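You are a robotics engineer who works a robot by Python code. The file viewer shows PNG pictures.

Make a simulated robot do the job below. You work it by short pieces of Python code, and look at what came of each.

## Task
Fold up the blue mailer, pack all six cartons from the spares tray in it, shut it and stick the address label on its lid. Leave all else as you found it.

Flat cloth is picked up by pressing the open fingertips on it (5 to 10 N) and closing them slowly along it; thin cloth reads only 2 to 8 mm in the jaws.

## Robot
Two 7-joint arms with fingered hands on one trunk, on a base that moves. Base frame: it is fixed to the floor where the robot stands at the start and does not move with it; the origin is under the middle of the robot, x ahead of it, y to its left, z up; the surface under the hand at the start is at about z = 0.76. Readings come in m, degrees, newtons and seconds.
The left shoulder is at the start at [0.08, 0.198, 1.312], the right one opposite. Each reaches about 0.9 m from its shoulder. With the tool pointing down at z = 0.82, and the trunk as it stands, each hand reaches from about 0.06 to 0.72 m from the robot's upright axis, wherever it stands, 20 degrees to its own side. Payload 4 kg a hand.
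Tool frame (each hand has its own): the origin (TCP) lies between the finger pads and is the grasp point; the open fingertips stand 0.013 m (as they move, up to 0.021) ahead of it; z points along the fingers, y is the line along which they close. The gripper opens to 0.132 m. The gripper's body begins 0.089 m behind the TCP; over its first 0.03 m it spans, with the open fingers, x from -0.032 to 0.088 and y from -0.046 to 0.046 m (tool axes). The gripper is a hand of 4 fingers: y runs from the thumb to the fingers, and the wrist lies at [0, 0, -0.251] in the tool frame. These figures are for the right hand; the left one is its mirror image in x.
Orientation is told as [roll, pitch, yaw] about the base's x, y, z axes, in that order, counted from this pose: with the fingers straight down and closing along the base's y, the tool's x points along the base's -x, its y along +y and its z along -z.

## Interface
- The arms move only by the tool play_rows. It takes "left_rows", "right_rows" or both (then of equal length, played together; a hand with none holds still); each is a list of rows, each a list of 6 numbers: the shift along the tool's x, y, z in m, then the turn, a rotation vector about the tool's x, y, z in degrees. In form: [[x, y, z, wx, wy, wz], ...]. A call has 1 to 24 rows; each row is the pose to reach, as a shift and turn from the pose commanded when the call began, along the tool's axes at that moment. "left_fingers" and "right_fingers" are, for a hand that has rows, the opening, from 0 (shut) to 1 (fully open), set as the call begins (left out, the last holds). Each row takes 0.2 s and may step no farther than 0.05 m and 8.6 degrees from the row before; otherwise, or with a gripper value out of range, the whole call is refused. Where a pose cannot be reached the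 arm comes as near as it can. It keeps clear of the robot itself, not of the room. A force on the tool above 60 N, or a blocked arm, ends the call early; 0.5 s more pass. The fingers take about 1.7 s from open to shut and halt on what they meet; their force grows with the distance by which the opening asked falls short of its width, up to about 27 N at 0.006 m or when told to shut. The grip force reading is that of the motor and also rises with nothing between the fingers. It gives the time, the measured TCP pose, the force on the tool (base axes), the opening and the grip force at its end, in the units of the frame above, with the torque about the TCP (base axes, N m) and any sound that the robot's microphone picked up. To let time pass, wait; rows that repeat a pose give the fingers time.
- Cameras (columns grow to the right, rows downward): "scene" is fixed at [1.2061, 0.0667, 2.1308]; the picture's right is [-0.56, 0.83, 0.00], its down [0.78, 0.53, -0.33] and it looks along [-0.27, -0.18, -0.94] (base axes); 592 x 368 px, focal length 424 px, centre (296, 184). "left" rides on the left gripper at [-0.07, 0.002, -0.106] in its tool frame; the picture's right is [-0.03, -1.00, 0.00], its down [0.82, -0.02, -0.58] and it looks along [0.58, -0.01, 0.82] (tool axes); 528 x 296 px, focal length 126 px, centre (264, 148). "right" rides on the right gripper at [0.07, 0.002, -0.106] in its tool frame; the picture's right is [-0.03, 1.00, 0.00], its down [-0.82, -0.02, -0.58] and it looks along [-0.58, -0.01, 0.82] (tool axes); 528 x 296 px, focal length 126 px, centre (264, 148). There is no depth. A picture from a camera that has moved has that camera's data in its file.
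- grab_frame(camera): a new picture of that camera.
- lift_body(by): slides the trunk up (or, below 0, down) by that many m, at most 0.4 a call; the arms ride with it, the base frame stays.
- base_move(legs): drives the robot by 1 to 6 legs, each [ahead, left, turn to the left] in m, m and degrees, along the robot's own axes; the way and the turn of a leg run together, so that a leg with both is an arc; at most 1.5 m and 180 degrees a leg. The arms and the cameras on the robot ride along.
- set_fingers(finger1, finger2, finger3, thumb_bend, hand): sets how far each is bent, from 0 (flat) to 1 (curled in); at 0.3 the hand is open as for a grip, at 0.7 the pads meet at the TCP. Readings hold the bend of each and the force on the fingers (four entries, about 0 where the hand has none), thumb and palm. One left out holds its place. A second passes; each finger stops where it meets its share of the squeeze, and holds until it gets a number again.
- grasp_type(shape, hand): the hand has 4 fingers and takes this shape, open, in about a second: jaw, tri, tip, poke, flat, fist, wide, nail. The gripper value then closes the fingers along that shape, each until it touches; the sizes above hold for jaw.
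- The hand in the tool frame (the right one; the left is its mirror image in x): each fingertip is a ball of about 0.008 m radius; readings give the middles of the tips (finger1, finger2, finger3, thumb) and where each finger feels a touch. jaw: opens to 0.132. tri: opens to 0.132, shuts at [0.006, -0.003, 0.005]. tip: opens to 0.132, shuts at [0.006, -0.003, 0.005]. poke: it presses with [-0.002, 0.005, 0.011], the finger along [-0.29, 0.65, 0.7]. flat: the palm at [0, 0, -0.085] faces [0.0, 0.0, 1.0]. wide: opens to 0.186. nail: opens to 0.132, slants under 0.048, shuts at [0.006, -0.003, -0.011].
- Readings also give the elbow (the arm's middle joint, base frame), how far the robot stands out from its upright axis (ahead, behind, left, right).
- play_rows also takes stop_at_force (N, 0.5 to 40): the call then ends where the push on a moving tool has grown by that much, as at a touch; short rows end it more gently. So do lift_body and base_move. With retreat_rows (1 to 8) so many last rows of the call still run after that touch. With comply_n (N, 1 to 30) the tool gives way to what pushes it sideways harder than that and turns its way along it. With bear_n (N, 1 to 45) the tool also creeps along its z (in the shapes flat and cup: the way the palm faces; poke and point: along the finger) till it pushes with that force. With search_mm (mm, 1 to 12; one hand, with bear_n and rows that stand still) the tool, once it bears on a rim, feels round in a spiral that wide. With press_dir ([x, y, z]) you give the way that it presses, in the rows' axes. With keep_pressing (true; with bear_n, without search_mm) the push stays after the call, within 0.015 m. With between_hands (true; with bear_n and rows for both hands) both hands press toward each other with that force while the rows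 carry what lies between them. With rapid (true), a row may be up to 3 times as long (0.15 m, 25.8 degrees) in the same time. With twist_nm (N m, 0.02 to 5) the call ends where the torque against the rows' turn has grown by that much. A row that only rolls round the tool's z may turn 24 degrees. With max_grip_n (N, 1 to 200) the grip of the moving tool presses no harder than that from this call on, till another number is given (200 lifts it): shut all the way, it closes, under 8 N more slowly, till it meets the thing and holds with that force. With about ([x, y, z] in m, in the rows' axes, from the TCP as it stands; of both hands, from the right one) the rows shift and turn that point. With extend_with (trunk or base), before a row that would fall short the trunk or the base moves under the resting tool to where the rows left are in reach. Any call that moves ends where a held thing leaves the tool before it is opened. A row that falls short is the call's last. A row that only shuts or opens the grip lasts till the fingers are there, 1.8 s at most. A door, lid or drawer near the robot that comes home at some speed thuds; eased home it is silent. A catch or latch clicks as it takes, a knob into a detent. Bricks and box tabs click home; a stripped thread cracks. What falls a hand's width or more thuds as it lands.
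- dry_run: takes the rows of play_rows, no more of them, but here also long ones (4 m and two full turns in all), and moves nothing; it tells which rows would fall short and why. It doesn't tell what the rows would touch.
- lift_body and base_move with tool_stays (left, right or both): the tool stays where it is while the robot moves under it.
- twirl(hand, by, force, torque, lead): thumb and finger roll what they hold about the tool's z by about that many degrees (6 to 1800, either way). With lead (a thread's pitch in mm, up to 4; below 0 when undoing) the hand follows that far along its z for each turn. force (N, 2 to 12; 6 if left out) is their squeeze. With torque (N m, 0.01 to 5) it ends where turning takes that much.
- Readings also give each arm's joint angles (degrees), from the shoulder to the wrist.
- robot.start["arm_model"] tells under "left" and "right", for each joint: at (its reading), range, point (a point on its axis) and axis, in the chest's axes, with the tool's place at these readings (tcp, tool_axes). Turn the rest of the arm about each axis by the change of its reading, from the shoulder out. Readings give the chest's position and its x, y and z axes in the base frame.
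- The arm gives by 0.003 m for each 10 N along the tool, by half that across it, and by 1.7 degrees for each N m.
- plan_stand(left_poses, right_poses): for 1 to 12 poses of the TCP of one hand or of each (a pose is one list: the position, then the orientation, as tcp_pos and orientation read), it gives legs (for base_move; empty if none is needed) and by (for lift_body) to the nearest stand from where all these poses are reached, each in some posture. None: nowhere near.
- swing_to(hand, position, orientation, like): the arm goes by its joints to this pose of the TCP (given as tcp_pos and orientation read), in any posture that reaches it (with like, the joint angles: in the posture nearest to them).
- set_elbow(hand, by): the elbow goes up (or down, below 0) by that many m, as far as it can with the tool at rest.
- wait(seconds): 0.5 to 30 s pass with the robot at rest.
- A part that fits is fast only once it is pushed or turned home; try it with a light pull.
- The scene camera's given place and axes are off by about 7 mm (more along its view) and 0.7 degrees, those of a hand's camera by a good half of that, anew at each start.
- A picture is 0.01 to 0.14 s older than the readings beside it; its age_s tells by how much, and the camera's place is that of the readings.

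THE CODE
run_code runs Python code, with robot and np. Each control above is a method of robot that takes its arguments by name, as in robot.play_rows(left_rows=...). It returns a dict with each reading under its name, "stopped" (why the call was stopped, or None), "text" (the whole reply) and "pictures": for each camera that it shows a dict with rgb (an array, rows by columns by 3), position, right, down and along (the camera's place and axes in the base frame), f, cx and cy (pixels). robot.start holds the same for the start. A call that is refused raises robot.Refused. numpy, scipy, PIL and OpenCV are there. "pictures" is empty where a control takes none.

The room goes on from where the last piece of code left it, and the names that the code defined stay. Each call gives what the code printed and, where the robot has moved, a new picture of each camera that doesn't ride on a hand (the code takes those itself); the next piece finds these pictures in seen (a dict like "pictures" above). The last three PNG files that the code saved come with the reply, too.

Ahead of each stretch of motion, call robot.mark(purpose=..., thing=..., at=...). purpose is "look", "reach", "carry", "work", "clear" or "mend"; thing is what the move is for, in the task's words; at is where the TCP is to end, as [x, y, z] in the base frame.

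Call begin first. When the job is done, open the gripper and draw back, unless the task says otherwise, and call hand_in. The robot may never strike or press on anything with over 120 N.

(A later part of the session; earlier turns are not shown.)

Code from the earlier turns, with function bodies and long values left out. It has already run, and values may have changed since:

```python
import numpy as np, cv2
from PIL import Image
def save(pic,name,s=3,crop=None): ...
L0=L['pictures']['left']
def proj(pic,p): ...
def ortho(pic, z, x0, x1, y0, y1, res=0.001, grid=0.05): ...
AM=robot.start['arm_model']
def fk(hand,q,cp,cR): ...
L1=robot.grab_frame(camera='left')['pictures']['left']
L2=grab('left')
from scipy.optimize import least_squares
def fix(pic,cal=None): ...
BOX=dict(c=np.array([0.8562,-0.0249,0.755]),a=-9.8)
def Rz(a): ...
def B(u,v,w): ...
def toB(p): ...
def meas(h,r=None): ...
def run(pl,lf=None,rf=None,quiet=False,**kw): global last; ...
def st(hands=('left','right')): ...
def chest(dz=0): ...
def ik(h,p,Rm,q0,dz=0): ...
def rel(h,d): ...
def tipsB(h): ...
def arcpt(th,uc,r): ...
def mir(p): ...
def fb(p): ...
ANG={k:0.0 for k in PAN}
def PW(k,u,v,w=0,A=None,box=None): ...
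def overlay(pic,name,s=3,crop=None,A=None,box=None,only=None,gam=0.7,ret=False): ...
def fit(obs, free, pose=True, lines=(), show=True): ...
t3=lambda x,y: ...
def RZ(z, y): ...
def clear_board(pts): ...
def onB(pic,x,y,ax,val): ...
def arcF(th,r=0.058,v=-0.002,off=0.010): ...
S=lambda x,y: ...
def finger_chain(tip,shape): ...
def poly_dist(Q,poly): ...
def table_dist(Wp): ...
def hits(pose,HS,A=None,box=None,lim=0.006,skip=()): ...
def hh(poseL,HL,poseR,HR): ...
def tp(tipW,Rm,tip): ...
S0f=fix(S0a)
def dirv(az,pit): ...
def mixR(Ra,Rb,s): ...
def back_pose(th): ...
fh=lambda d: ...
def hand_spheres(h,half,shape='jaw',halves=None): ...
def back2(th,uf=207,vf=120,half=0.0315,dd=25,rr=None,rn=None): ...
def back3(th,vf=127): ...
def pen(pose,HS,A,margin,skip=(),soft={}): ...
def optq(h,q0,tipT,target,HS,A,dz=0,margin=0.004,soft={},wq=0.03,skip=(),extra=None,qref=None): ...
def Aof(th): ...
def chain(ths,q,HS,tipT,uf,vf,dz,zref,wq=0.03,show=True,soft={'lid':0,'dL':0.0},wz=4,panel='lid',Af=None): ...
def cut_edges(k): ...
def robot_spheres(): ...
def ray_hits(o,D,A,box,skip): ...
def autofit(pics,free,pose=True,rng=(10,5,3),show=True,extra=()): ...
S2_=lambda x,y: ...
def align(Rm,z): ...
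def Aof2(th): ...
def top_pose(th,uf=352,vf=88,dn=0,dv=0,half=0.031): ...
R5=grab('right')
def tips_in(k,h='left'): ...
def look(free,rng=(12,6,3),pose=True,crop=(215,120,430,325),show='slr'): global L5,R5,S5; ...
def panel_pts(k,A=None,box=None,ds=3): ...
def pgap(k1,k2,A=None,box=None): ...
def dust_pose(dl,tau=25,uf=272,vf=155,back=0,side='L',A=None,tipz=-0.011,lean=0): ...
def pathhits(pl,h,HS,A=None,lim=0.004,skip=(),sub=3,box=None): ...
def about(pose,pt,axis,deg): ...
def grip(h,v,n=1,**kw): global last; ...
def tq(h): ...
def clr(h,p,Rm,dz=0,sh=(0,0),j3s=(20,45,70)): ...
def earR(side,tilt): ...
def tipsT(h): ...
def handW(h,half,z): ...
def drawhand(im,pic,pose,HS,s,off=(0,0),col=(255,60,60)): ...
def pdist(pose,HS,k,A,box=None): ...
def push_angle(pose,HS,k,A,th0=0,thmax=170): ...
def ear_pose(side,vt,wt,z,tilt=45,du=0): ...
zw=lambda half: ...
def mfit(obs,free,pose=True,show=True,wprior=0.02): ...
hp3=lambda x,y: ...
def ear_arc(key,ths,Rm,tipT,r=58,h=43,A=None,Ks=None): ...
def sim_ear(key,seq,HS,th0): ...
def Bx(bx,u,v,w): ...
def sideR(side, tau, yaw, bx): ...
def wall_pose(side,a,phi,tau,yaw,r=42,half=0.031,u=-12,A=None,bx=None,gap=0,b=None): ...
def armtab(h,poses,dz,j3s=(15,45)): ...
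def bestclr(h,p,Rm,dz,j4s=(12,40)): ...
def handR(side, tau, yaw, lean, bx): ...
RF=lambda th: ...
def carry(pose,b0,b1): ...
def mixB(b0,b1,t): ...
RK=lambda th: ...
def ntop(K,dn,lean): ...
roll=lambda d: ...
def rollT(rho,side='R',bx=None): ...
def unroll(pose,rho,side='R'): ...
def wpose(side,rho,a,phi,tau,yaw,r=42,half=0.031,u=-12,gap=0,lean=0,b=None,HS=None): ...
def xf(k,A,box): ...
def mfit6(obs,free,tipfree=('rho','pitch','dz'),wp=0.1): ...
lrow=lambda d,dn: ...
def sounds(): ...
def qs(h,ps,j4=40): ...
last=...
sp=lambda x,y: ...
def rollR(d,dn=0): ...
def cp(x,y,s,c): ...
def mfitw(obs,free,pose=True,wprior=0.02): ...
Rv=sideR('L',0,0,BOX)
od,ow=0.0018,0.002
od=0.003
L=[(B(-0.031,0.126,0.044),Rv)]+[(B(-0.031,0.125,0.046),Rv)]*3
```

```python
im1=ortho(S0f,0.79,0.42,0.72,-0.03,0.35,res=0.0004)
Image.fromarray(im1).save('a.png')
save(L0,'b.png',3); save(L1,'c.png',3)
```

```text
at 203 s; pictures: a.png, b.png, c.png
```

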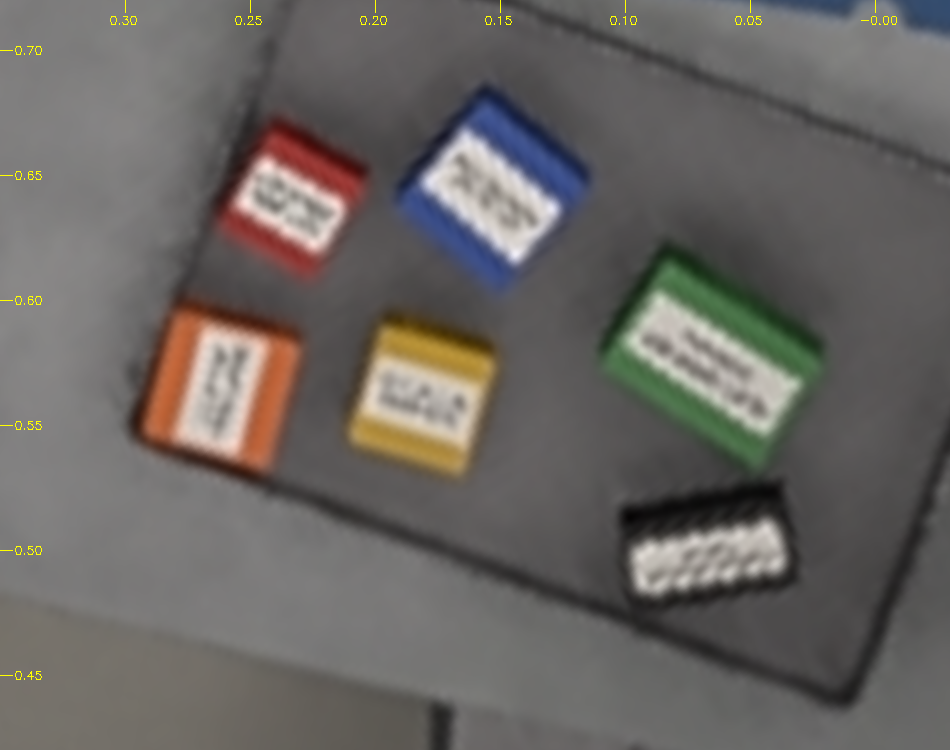

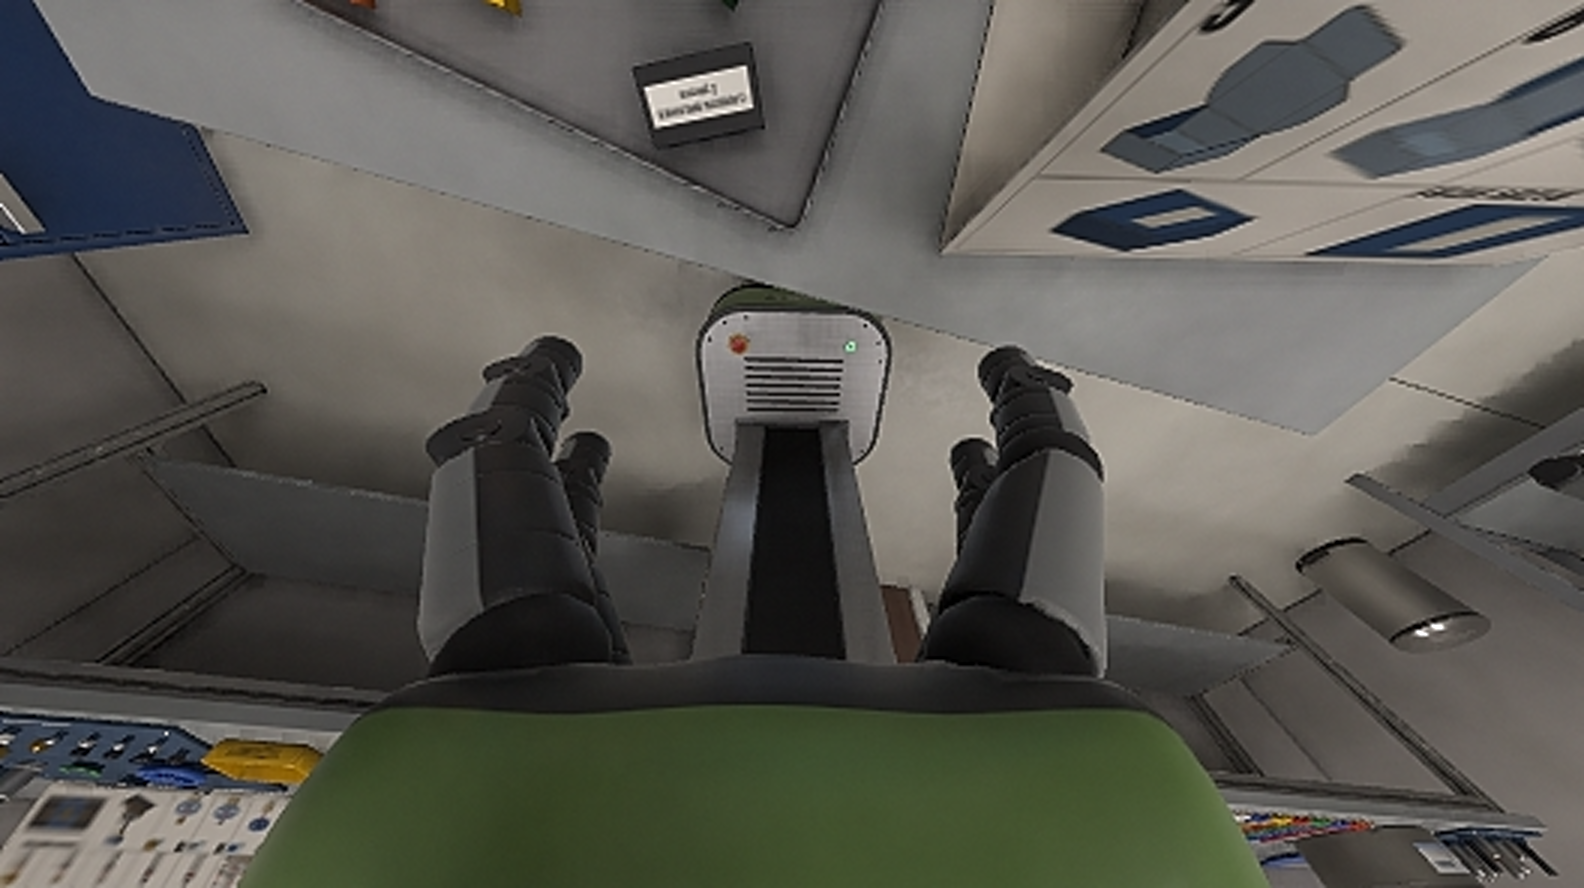

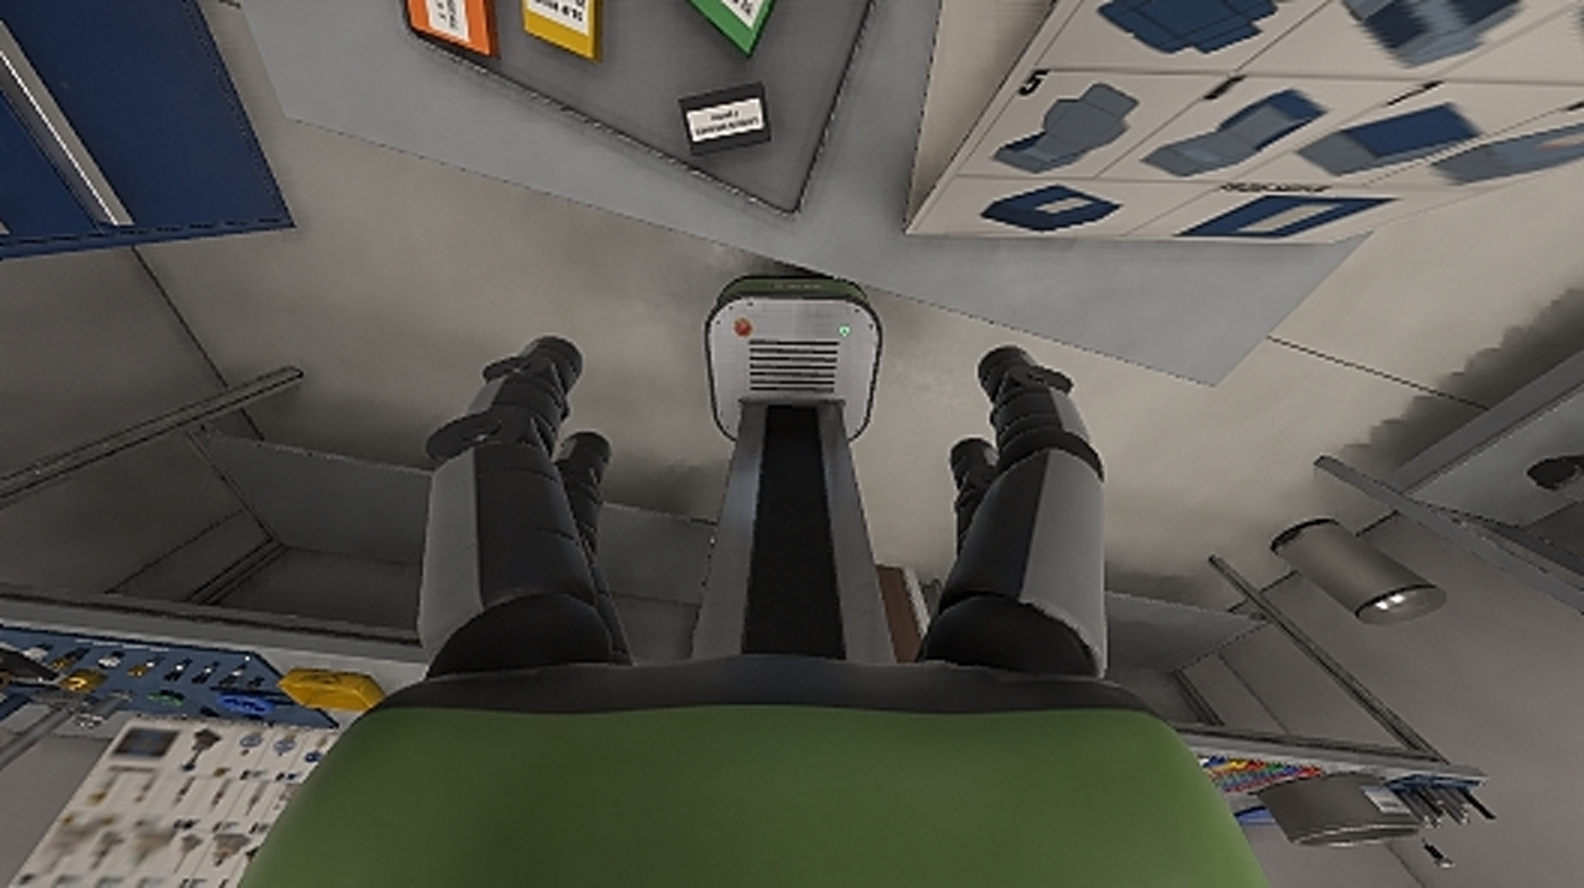

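```python
for p in (L0,L1,L2): p['cam']='left'
L0f,L1f,L2f=fix(L0),fix(L1),fix(L2)
print(proj(L2f,[[0.64,0.23,0.79],[0.5,0.07,0.79],[0.56,0.27,0.79]]))
save(L2f,'a.png',10,(150,95,280,185)); save(S0f,'b.png',12,(380,135,480,230)); save(R5,'c.png',12,(350,135,480,215))
```

```text
[[215.2729 139.7559]
 [264.6084 161.9521]
 [213.8172 157.6334]]
at 203 s; pictures: a.png, b.png, c.png
```

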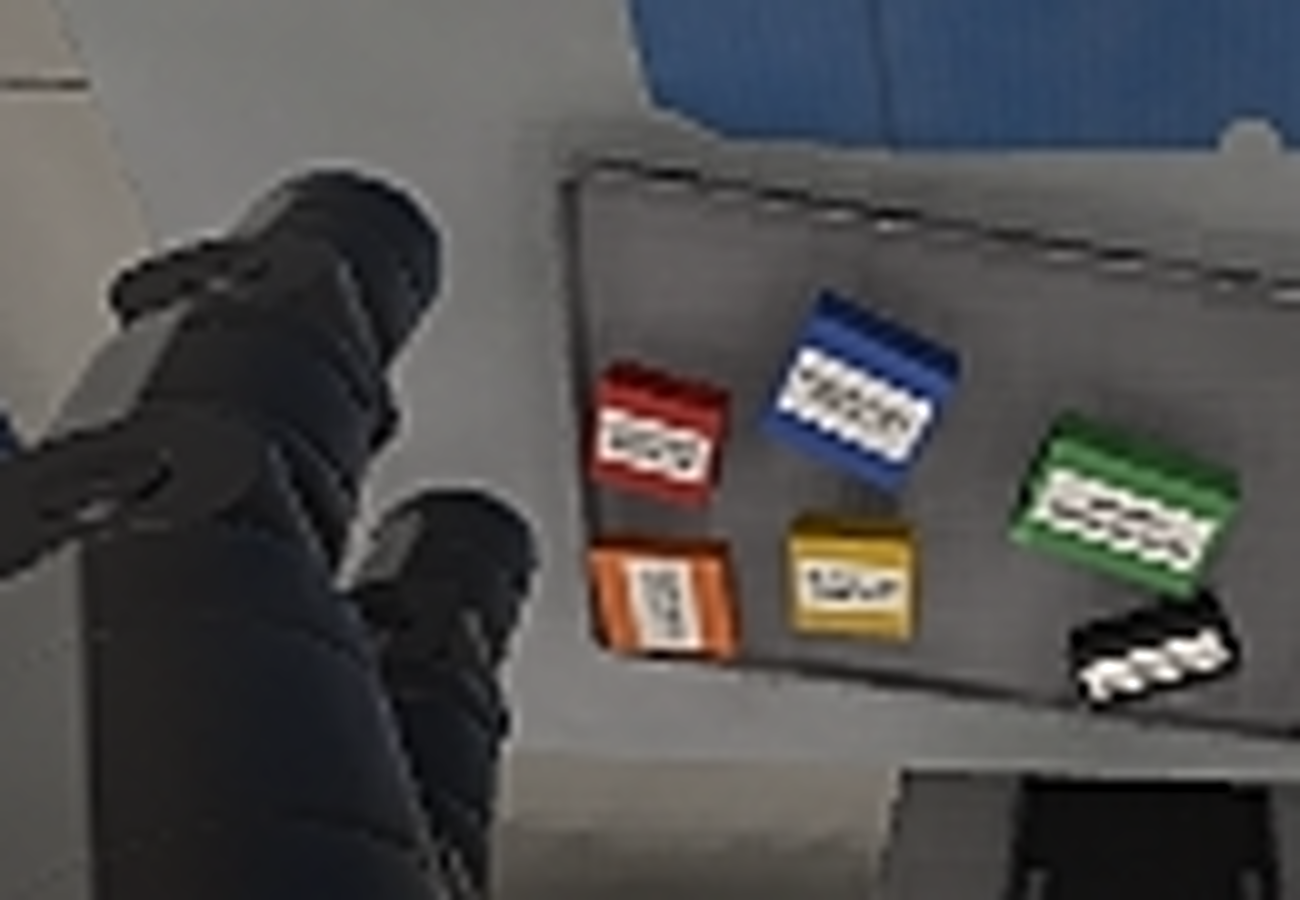

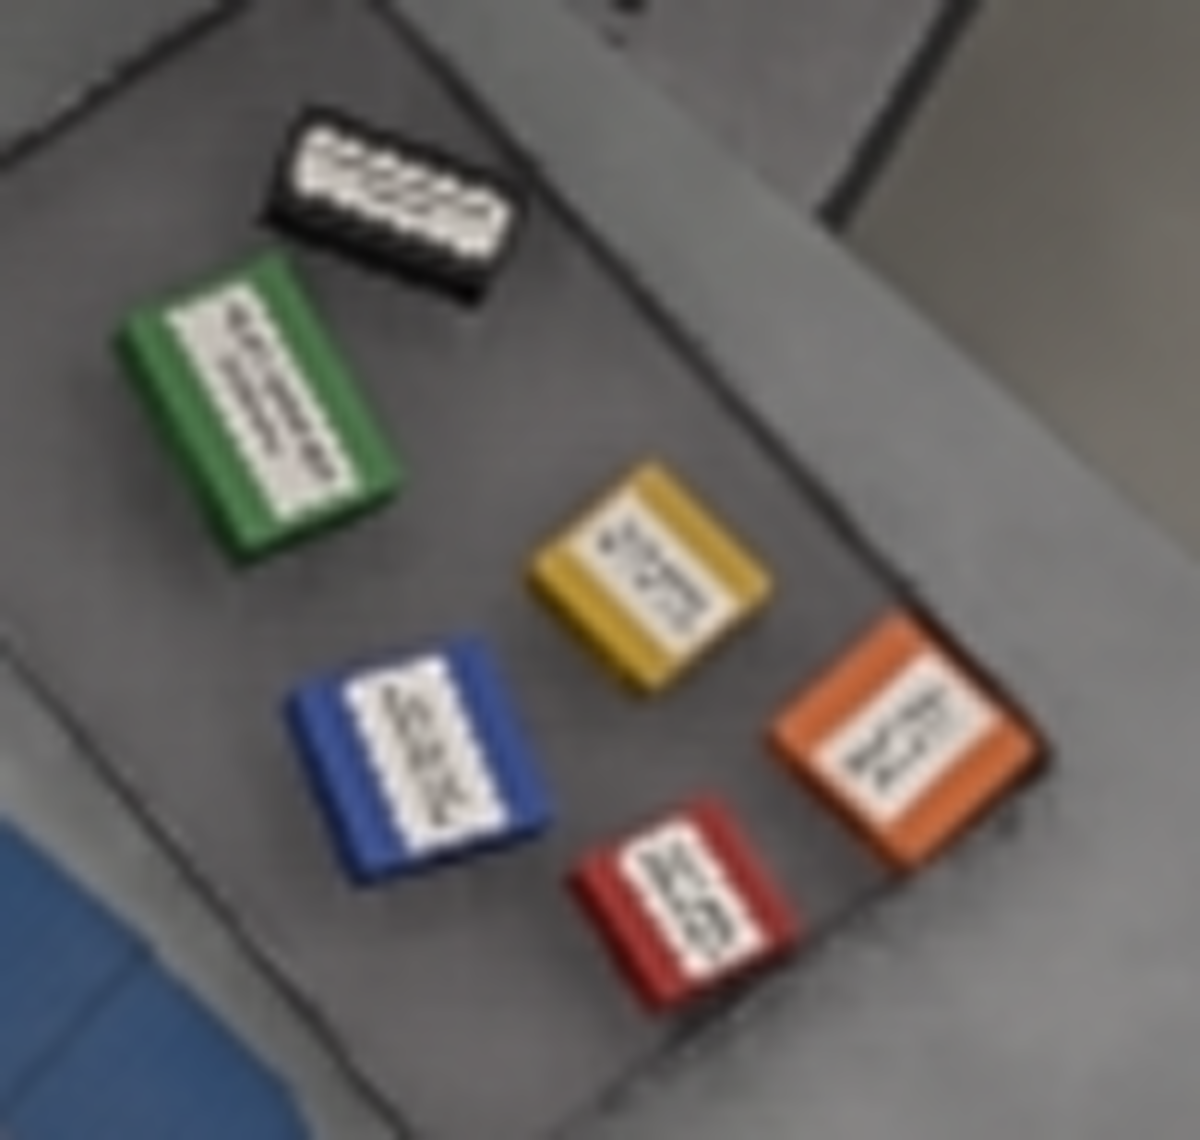

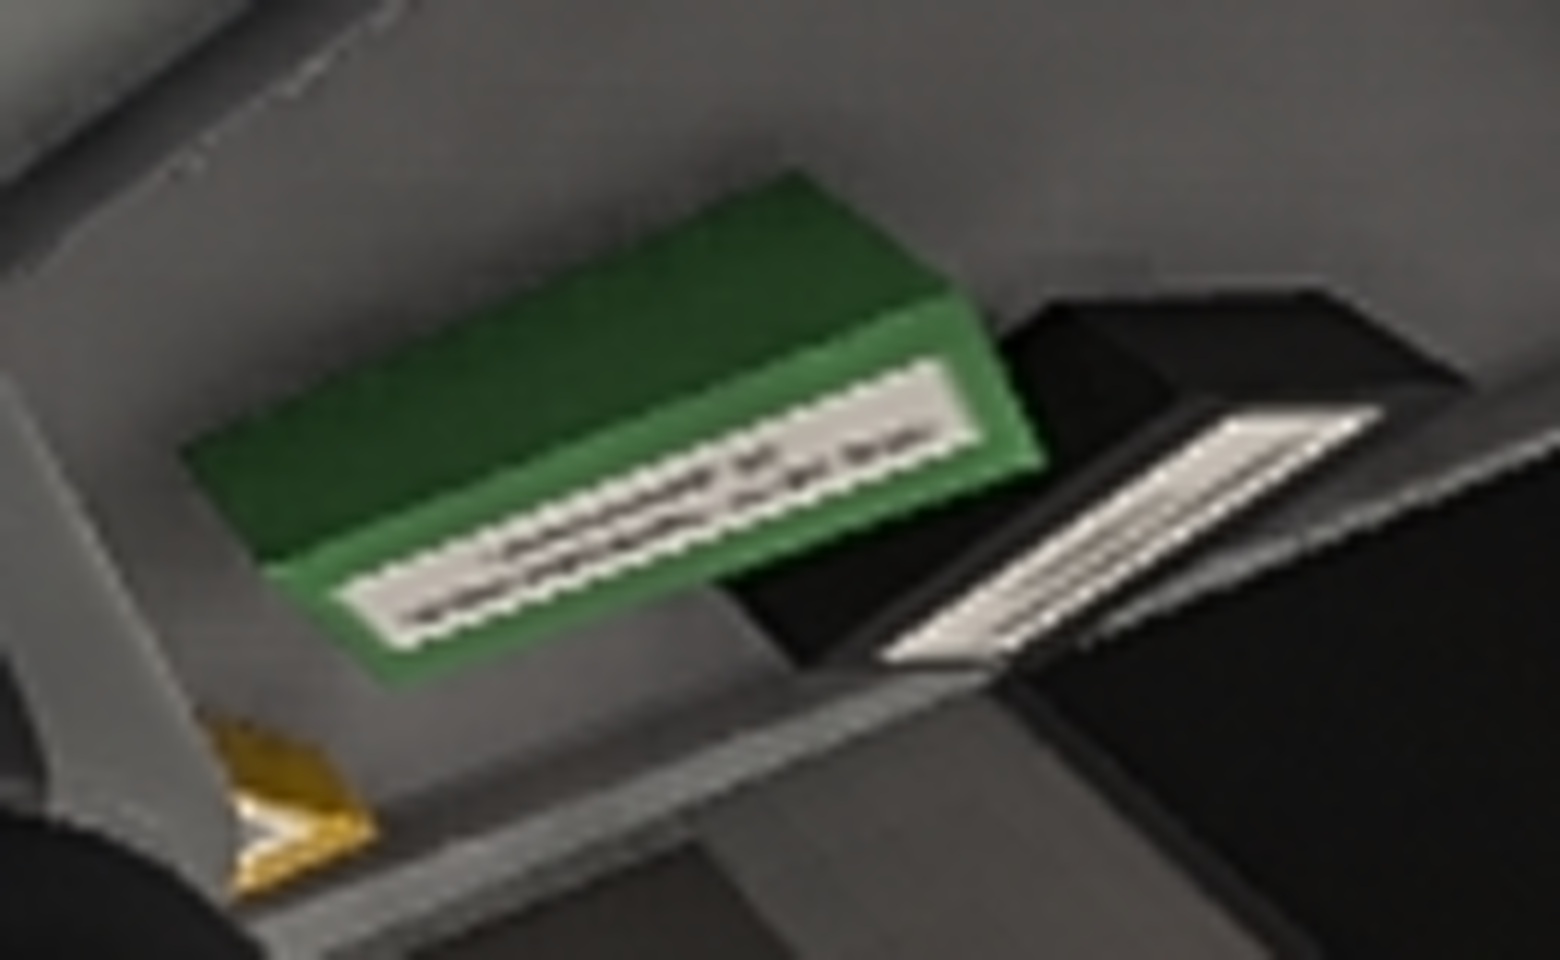

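```python
ZT=0.7615
def corners(c):
    x,y,a,Lx,Wy,H=c; out=[]
    for z in (H,0):
        for sx,sy in ((1,1),(1,-1),(-1,-1),(-1,1)): out.append(np.array([x,y,ZT+z])+Rz(a)@np.array([sx*Lx/2,sy*Wy/2,0]))
    return np.array(out)
def O(pic,s,c,top=(),bot=()): return [(pic,cp(x,y,s,c),0) for x,y in top]+[(pic,cp(x,y,s,c),4) for x,y in bot]
sS=(S0f,12,(380,135)); sL=(L2f,10,(150,95)); sR=(R5,12,(350,135))
COB={'green':O(*sS,[(125,328),(275,250),(402,470),(250,548)],[(110,345),(238,570)])+O(*sL,[(1053,437),(1237,497),(1187,603),(1008,540)],[(1057,408),(1240,475)])+O(*sR,[(255,570),(960,287),(1048,465),(395,688)],[(178,452),(797,168)])+O(L1f,3,(0,0),[(749,55)]),
'black':O(*sS,[(310,105),(530,185)],[(260,215),(478,305)])+O(*sL,[(1070,660),(1222,612),(1242,665),(1092,715)],[(1068,632),(1218,590)])+O(*sR,[(1190,398),(1478,385),(1010,672),(805,668)],[(1060,300),(1320,290)])+O(L0f,3,(0,0),[(634,66),(751,43),(764,128),(656,148)])+O(L1f,3,(0,0),[(679,99),(762,82),(770,140),(692,156)]),
'yellow':O(*sS,[(650,458),(775,580),(655,685),(530,565)],[(525,580),(645,700)])+O(*sL,[(787,532),(917,540),(912,643),(788,635)],[(797,512),(915,518)])+O(*sR,[(380,830)])+O(L1f,3,(0,0),[(595,58),(525,33)]),
'blue':O(*sS,[(295,690),(482,633),(552,815),(365,870)],[(280,705),(355,888)])+O(*sL,[(812,315),(958,378),(897,490),(757,433)],[(823,287),(962,352)]),
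'red':O(*sS,[(578,865),(715,790),(800,925),(660,1003)],[(565,880),(652,1018)])+O(*sL,[(598,380),(728,400),(712,508),(585,485)],[(610,360),(730,378)]),
'orange':O(*sS,[(900,608),(1037,740),(908,865),(772,728)],[(765,740),(900,880)])+O(*sL,[(590,552),(725,560),(740,662),(608,655)],[(600,533),(728,540)])+O(L1f,3,(0,0),[(494,55),(408,28)])}
CT={'green':[0.574,0.066,55,0.074,0.05,0.03],'black':[0.5,0.066,100,0.064,0.04,0.025],'yellow':[0.56,0.18,73,0.048,0.05,0.02],'blue':[0.643,0.152,47,0.056,0.054,0.025],'red':[0.64,0.233,58,0.045,0.045,0.02],'orange':[0.565,0.262,-18,0.055,0.05,0.02]}
def cfit(k,obs=None,show=True,prior=None):
    obs=obs or COB[k]; c0=np.array(CT[k],float)
    for it in range(2):
        C=corners(c0); idx=[o+np.argmin(np.linalg.norm(proj(pic,C[o:o+4])-px,axis=1)) for pic,px,o in obs]
        def res(c):
            C=corners(c); return np.array([(proj(pic,C[i])-px)/np.hypot(0.5,pic['f']*0.0012/((C[i]-pic['position'])@pic['along'])) for (pic,px,o),i in zip(obs,idx)])
        s=least_squares(lambda c:res(c).ravel(),c0,loss='soft_l1',x_scale=[1e-3,1e-3,1,1e-3,1e-3,1e-3]); c0=s.x
    CT[k]=c0
    if show: print(k,c0.round(4),np.linalg.norm(res(c0),axis=1).round(1))
for k in COB: cfit(k)
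def cover(pic,name,s=3,crop=None,keys=None,gam=0.7,ret=False,im=None,C=None):
    x0,y0,x1,y1=crop or (0,0,pic['rgb'].shape[1],pic['rgb'].shape[0])
    if im is None: im=cv2.resize(np.ascontiguousarray(pic['rgb'][y0:y1,x0:x1]),None,fx=s,fy=s,interpolation=cv2.INTER_CUBIC); im=(255*(im/255.)**gam).astype(np.uint8)
    for k in keys or CT:
        W=corners((C or CT)[k])
        for i,j in [(0,1),(1,2),(2,3),(3,0),(4,5),(5,6),(6,7),(7,4),(0,4),(1,5),(2,6),(3,7)]:
            Q=np.linspace(W[i],W[j],max(2,int(np.linalg.norm(W[i]-W[j])/0.003))); ok=(Q-pic['position'])@pic['along']>0.01
            for x,y in (proj(pic,Q[ok])-[x0,y0])*s:
                if abs(x)<1e4 and abs(y)<1e4: cv2.circle(im,(int(x),int(y)),1,(0,255,255),-1)
    if ret: return im
    Image.fromarray(im).save(name)
cover(S0f,'a.png',10,(380,135,480,230)); cover(L2f,'b.png',10,(200,115,280,175))
```

```text
green [ 0.5719  0.0663 57.6826  0.0759  0.0497  0.0223] [0.8 1.1 2.  0.5 0.9 1.  0.6 1.2 1.1 0.5 0.4 1.  1.  0.3 0.9 0.3 1.  0.9 0.6]
black [ 0.493   0.0684 99.4145  0.0676  0.0351  0.0185] [0.3 1.2 2.3 2.  1.2 1.3 1.7 0.5 0.7 1.  0.5 0.4 1.8 0.9 1.5 0.9 0.7 0.8 0.6 0.5 0.9 1.4 0.9 0.1]
yellow [ 0.5553  0.1827 74.4982  0.0486  0.0471  0.0182] [0.8 0.8 0.9 0.4 1.7 1.5 1.2 1.7 1.  1.7 0.3 0.8 0.8 1.  0.2]
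blue [ 0.6379  0.154  50.6057  0.0553  0.0558  0.019 ] [0.2 0.5 0.5 0.5 0.9 0.8 0.3 0.7 0.5 0.6 0.8 0.9]
red [ 0.6325  0.2355 62.678   0.0447  0.0468  0.0153] [0.9 0.4 1.  1.1 1.2 0.5 0.5 2.1 0.4 1.6 0.8 2.4]
orange [  0.5579   0.2634 -14.532    0.0515   0.0539   0.0167] [0.9 1.  1.3 0.3 1.9 0.5 0.9 0.9 0.7 0.4 0.3 1.  1.5 1.5]
at 203 s; pictures: a.png, b.png
```

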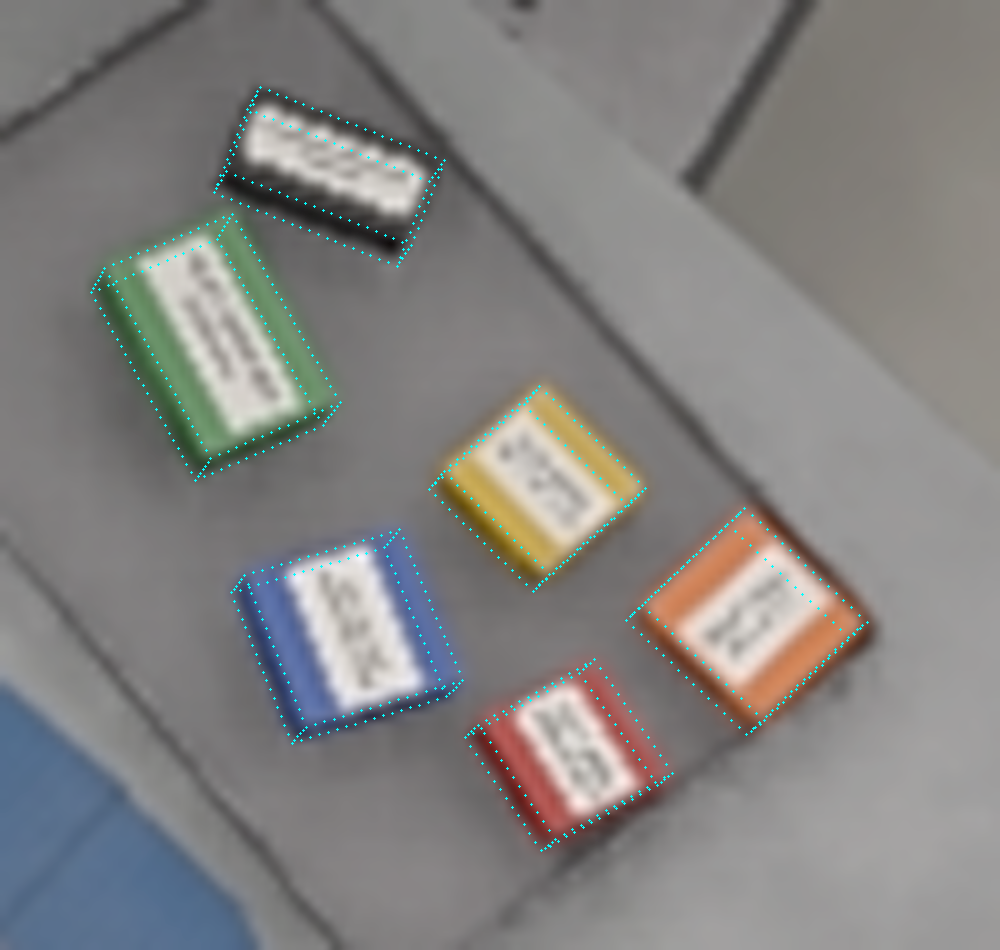

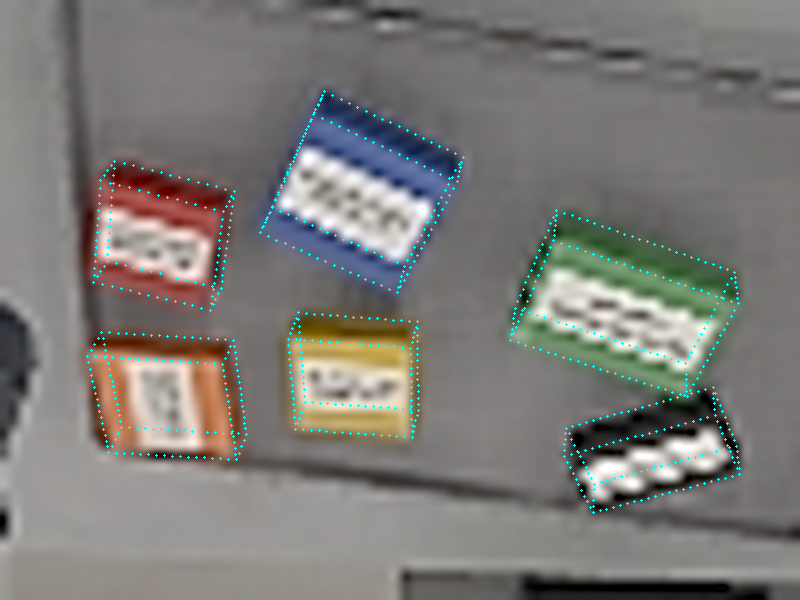

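```python
for h in (0.0095,0.025,0.035,0.045): print(h,np.round(np.array(finger_chain((0,h,0.005),'jaw'))*1000).tolist())
```

```text
0.0095 [[31.0, -87.0], [37.0, -43.0], [24.0, -12.0], [10.0, 5.0]]
0.025 [[31.0, -87.0], [48.0, -46.0], [36.0, -14.0], [25.0, 5.0]]
0.035 [[31.0, -87.0], [52.0, -49.0], [44.0, -16.0], [35.0, 5.0]]
0.045 [[31.0, -87.0], [55.0, -50.0], [52.0, -16.0], [45.0, 5.0]]
at 203 s; pictures: none, as the robot has not moved
```

```python
ANG.update(AL=90,BL=90,CL=90,eFL=90,eKL=90,F=90,K=90,lid=-5,tuck=4,dL=-6,dR=0)
HLc=hand_spheres('left',0.0095); HRc=hand_spheres('right',0.0095)
for tau,uf,vf in ((25,268,158),(35,268,156),(35,262,160),(45,266,156),(55,266,156)):
    print('tau',tau,uf,vf)
    for side,h,HS in (('L','left',HLc),('R','right',HRc)):
        out=[]
        for dl in (0,45,90,120,140):
            ps,A_=dust_pose(dl,tau,uf,vf,side=side,tipz=0.005)
            wr=ps[0]-ps[1][:,2]*0.251; sh=np.array([0.51,0.266,1.429]) if side=='L' else np.array([0.431,-0.122,1.429])
            out.append(round(float(np.linalg.norm(wr-sh)),3))
        print('  ',side,out,{k:float(v) for k,v in hits(ps,HS,A_,lim=0.008,skip=('d'+side,'table')).items()})
    ps,A_=dust_pose(0,tau,uf,vf,side='L',tipz=0.005); Rk,t=xf('dL',A_,BOX)
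    print('   tips',[(((ps[0]+ps[1]@np.array([x,0,0.005]))-t)@Rk*1000).round(0)[:2] for x in (-0.018,0.018)])
```

```text
tau 25 268 158
   L [0.523, 0.428, 0.411, 0.456, 0.501] {'lid/f2.p': -9.2, 'lid/f2.m': -8.5, 'lid/f2.d': -3.4, 'lid/f2.tip': 0.6, 'tuck/f2.p': -9.6, 'tuck/f2.m': -5.8, 'tuck/palm': 4.1}
   R [0.649, 0.541, 0.491, 0.516, 0.554] {'lid/f2.p': -9.2, 'lid/f2.m': -8.5, 'lid/f2.d': -3.4, 'lid/f2.tip': 0.6, 'tuck/f2.p': -9.6, 'tuck/f2.m': -5.8, 'tuck/palm': 4.1}
   tips [array([260., 174.]), array([276., 142.])]
tau 35 268 156
   L [0.535, 0.416, 0.395, 0.453, 0.508] {'lid/f2.p': -5.1, 'lid/f2.m': -4.8, 'lid/f2.d': -2.5, 'lid/f2.tip': 0.7, 'tuck/f2.p': -5.1, 'tuck/f2.m': -2.6}
   R [0.665, 0.532, 0.467, 0.5, 0.549] {'lid/f2.p': -5.1, 'lid/f2.m': -4.8, 'lid/f2.d': -2.5, 'lid/f2.tip': 0.7, 'tuck/f2.p': -5.1, 'tuck/f2.m': -2.6}
   tips [array([258., 171.]), array([278., 141.])]
tau 35 262 160
   L [0.538, 0.417, 0.395, 0.454, 0.511] {'lid/f2.p': -2.5, 'lid/f2.m': -2.2, 'lid/f2.d': 0.1, 'lid/f2.tip': 3.3, 'tuck/f2.p': -1.0, 'tuck/f2.m': 3.5}
   R [0.668, 0.532, 0.467, 0.5, 0.55] {'lid/f2.p': -2.5, 'lid/f2.m': -2.2, 'lid/f2.d': 0.1, 'lid/f2.tip': 3.3, 'tuck/f2.p': -1.0, 'tuck/f2.m': 3.5}
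   tips [array([252., 175.]), array([272., 145.])]
tau 45 266 156
   L [0.553, 0.416, 0.39, 0.459, 0.523] {'lid/f2.p': 0.4, 'lid/f2.m': -1.3, 'lid/f2.d': -0.1, 'lid/f2.tip': 2.4, 'tuck/f2.p': 1.3, 'tuck/f2.m': 3.8}
   R [0.685, 0.531, 0.454, 0.494, 0.552] {'lid/f2.p': 0.4, 'lid/f2.m': -1.3, 'lid/f2.d': -0.1, 'lid/f2.tip': 2.4, 'tuck/f2.p': 1.3, 'tuck/f2.m': 3.8}
   tips [array([253., 169.]), array([279., 143.])]
tau 55 266 156
   L [0.575, 0.425, 0.397, 0.473, 0.543] {'lid/f2.p': 5.4, 'lid/f2.m': 1.5, 'lid/f2.d': 2.4, 'lid/f2.tip': 4.2, 'tuck/f2.p': 7.7}
   R [0.708, 0.537, 0.451, 0.496, 0.561] {'lid/f2.p': 5.4, 'lid/f2.m': 1.5, 'lid/f2.d': 2.4, 'lid/f2.tip': 4.2, 'tuck/f2.p': 7.7}
   tips [array([251., 166.]), array([281., 146.])]
at 203 s; pictures: none, as the robot has not moved
```

```python
Bnow=dict(BOX)
def armtest(h,poses,q=None,dz=0):
    q=np.array(last[h+'_joint angles']) if q is None else q; out=[]
    for p,Rm in poses:
        q,ep,er=ik(h,p,Rm,q,dz); out.append((round(ep,1),round(1000*clear_board(fk(h,q,*chest(dz))[0])),q.round(0).astype(int).tolist()))
    return out
for c,a in (((0.84,0.06),-8),((0.84,0.07),-8),((0.835,0.075),-6),((0.85,0.07),-11)):
    B3=dict(c=np.array([c[0],c[1],0.7615]),a=a)
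    ps=carry(rollR(0,0),Bnow,B3); print(c,a,armtest('right',[ps]),bestclr('right',ps[0],ps[1],0,(30,50)))
    BOX.update(B3)
    # tuck pinch and rotation by the right hand
    for lid,th in ((-5,4),(-15,60),(-25,115),(-5,115)):
        A_=dict(ANG); A_.update(lid=lid,tuck=th); Rk,t=xf('tuck',A_,BOX); z=-Rk[:,0]; x=-Rk[:,1]
        for nm,xx in (('camR',x),('camL',-x)):
            Rm=np.stack([xx,np.cross(z,xx),z],1); p=PW('tuck',365,0,0,A_)
            print('    tuck',lid,th,nm,bestclr('right',p,Rm,0,(45,75)))
    BOX.update(Bnow)
    break
```

```text
(0.84, 0.06) -8 [(np.float64(0.0), 33, [-33, -26, 58, 47, 32, -91, -127])] [(53, [-33, -30, 73, 30, 30, -83, -130]), (29, [-33, -25, 55, 50, 33, -92, -126])]
    tuck -5 4 camR [(167, [-30, 23, 40, 45, 56, -141, -99]), None]
    tuck -5 4 camL [(167, [-30, 23, 40, 45, 56, -141, 81]), None]
    tuck -15 60 camR [(122, [-42, -31, 82, 45, -10, -73, -115]), (81, [-42, -17, 50, 75, -3, -85, -116])]
    tuck -15 60 camL [(122, [-42, -31, 82, 45, -10, -73, 65]), (80, [-42, -17, 50, 75, -3, -86, 64])]
    tuck -25 115 camR [(25, [-49, -15, 39, 45, -94, -58, -46]), None]
    tuck -25 115 camL [(25, [-49, -15, 39, 45, 55, 58, -77]), None]
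    tuck -5 115 camR [(22, [-54, 4, 6, 45, -105, -87, -16]), None]
    tuck -5 115 camL [(22, [-54, 4, 6, 45, 24, 87, -67]), None]
at 203 s; pictures: none, as the robot has not moved
```

```python
sh={'left':np.array([0.51,0.266,1.429]),'right':np.array([0.431,-0.122,1.429])}
def wd(h,ps): return round(float(np.linalg.norm(ps[0]-ps[1][:,2]*0.251-sh[h])),3)
for c,a in (((0.8828,0.0564),6.5),((0.86,0.05),-5),((0.84,0.06),-8),((0.86,0.06),-11),((0.85,0.03),-11)):
    B3=dict(c=np.array([c[0],c[1],0.7615]),a=a); BOX.update(B3); print(c,a)
    for tau in (45,):
        ps=(B(0,-0.097,0.034),sideR('R',tau,90,BOX)); print('   hold',wd('right',ps),bestclr('right',ps[0],ps[1],0,(20,35,50)))
    ps=tp(B(0.105,-0.163,0.197),sideR('R',22,90,BOX),[-0.018,-0.031,0.005]); ps2=tp(B(0.105,-0.163,0.197),sideR('R',22,90,BOX),[-0.018,0.031,0.005]); print('   push',wd('right',ps),wd('right',ps2),toB(ps[0]),toB(ps2[0]))
    if a==-11 and c[0]==0.86:
      q=np.array([-10,-10,20,60,50,-120,60.])
      for lid,th in ((-5,4),(-10,30),(-15,60),(-20,90),(-25,115)):
        A_=dict(ANG); A_.update(lid=lid,tuck=th); Rk,t=xf('tuck',A_,BOX); z=-Rk[:,0]; xx=-Rk[:,1]
        Rm=np.stack([xx,np.cross(z,xx),z],1); p=PW('tuck',365,30,0,A_); q,ep,er=ik('left',p,Rm,q); print('    L tuck',lid,th,wd('left',(p,Rm)),round(ep,1),q.round(0))
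BOX.update(Bnow)
print(AM['left']['range'])
```

```text
(0.8828, 0.0564) 6.5
   hold 0.671 [None, None, None]
   push 0.612 0.668 [ 0.074  -0.1816  0.1949] [ 0.136  -0.1816  0.1949]
(0.86, 0.05) -5
   hold 0.618 [None, None, None]
   push 0.546 0.602 [ 0.074  -0.1816  0.1949] [ 0.136  -0.1816  0.1949]
(0.84, 0.06) -8
   hold 0.595 [None, None, (-1, [2, 6, 13, 50, 74, -95, -170])]
   push 0.515 0.57 [ 0.074  -0.1816  0.1949] [ 0.136  -0.1816  0.1949]
(0.86, 0.06) -11
   hold 0.598 [None, None, (3, [2, 8, 11, 50, 74, -92, -169])]
   push 0.519 0.575 [ 0.074  -0.1816  0.1949] [ 0.136  -0.1816  0.1949]
    L tuck -5 4 0.513 51.8 [  2. -10.  95.   2.  50. -89. 172.]
    L tuck -10 30 0.432 32.5 [  1. -45.  95.  43.  43. -69. 172.]
    L tuck -15 60 0.386 17.7 [ -5. -60.  95.  50.  30. -39. 172.]
    L tuck -20 90 0.428 0.0 [-24. -59.  95.  34.  89.  26.  86.]
    L tuck -25 115 0.515 0.0 [-24. -37.  60.  40.  35.  42. 130.]
(0.85, 0.03) -11
   hold 0.597 [None, None, (-1, [7, 8, 12, 50, 75, -96, -170])]
   push 0.518 0.573 [ 0.074  -0.1816  0.1949] [ 0.136  -0.1816  0.1949]
[[-107.0, 107.0], [-66.0, 124.0], [-26.0, 95.0], [2.0, 147.0], [-164.0, 164.0], [-164.0, 164.0], [-172.0, 172.0]]
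at 203 s; pictures: none, as the robot has not moved
```

```python
a=ortho(L1f,0.7725,0.40,0.60,-0.04,0.34,res=0.0003); b=ortho(L2f,0.7725,0.40,0.76,-0.08,0.34,res=0.00035); c=ortho(S0f,0.7725,0.40,0.76,-0.08,0.34,res=0.00035)
for n,im in zip('abc',(a,b,c)): Image.fromarray((255*(im/255.)**0.7).astype(np.uint8)).save(n+'.png')
```

```text
at 203 s; pictures: a.png, b.png, c.png
```

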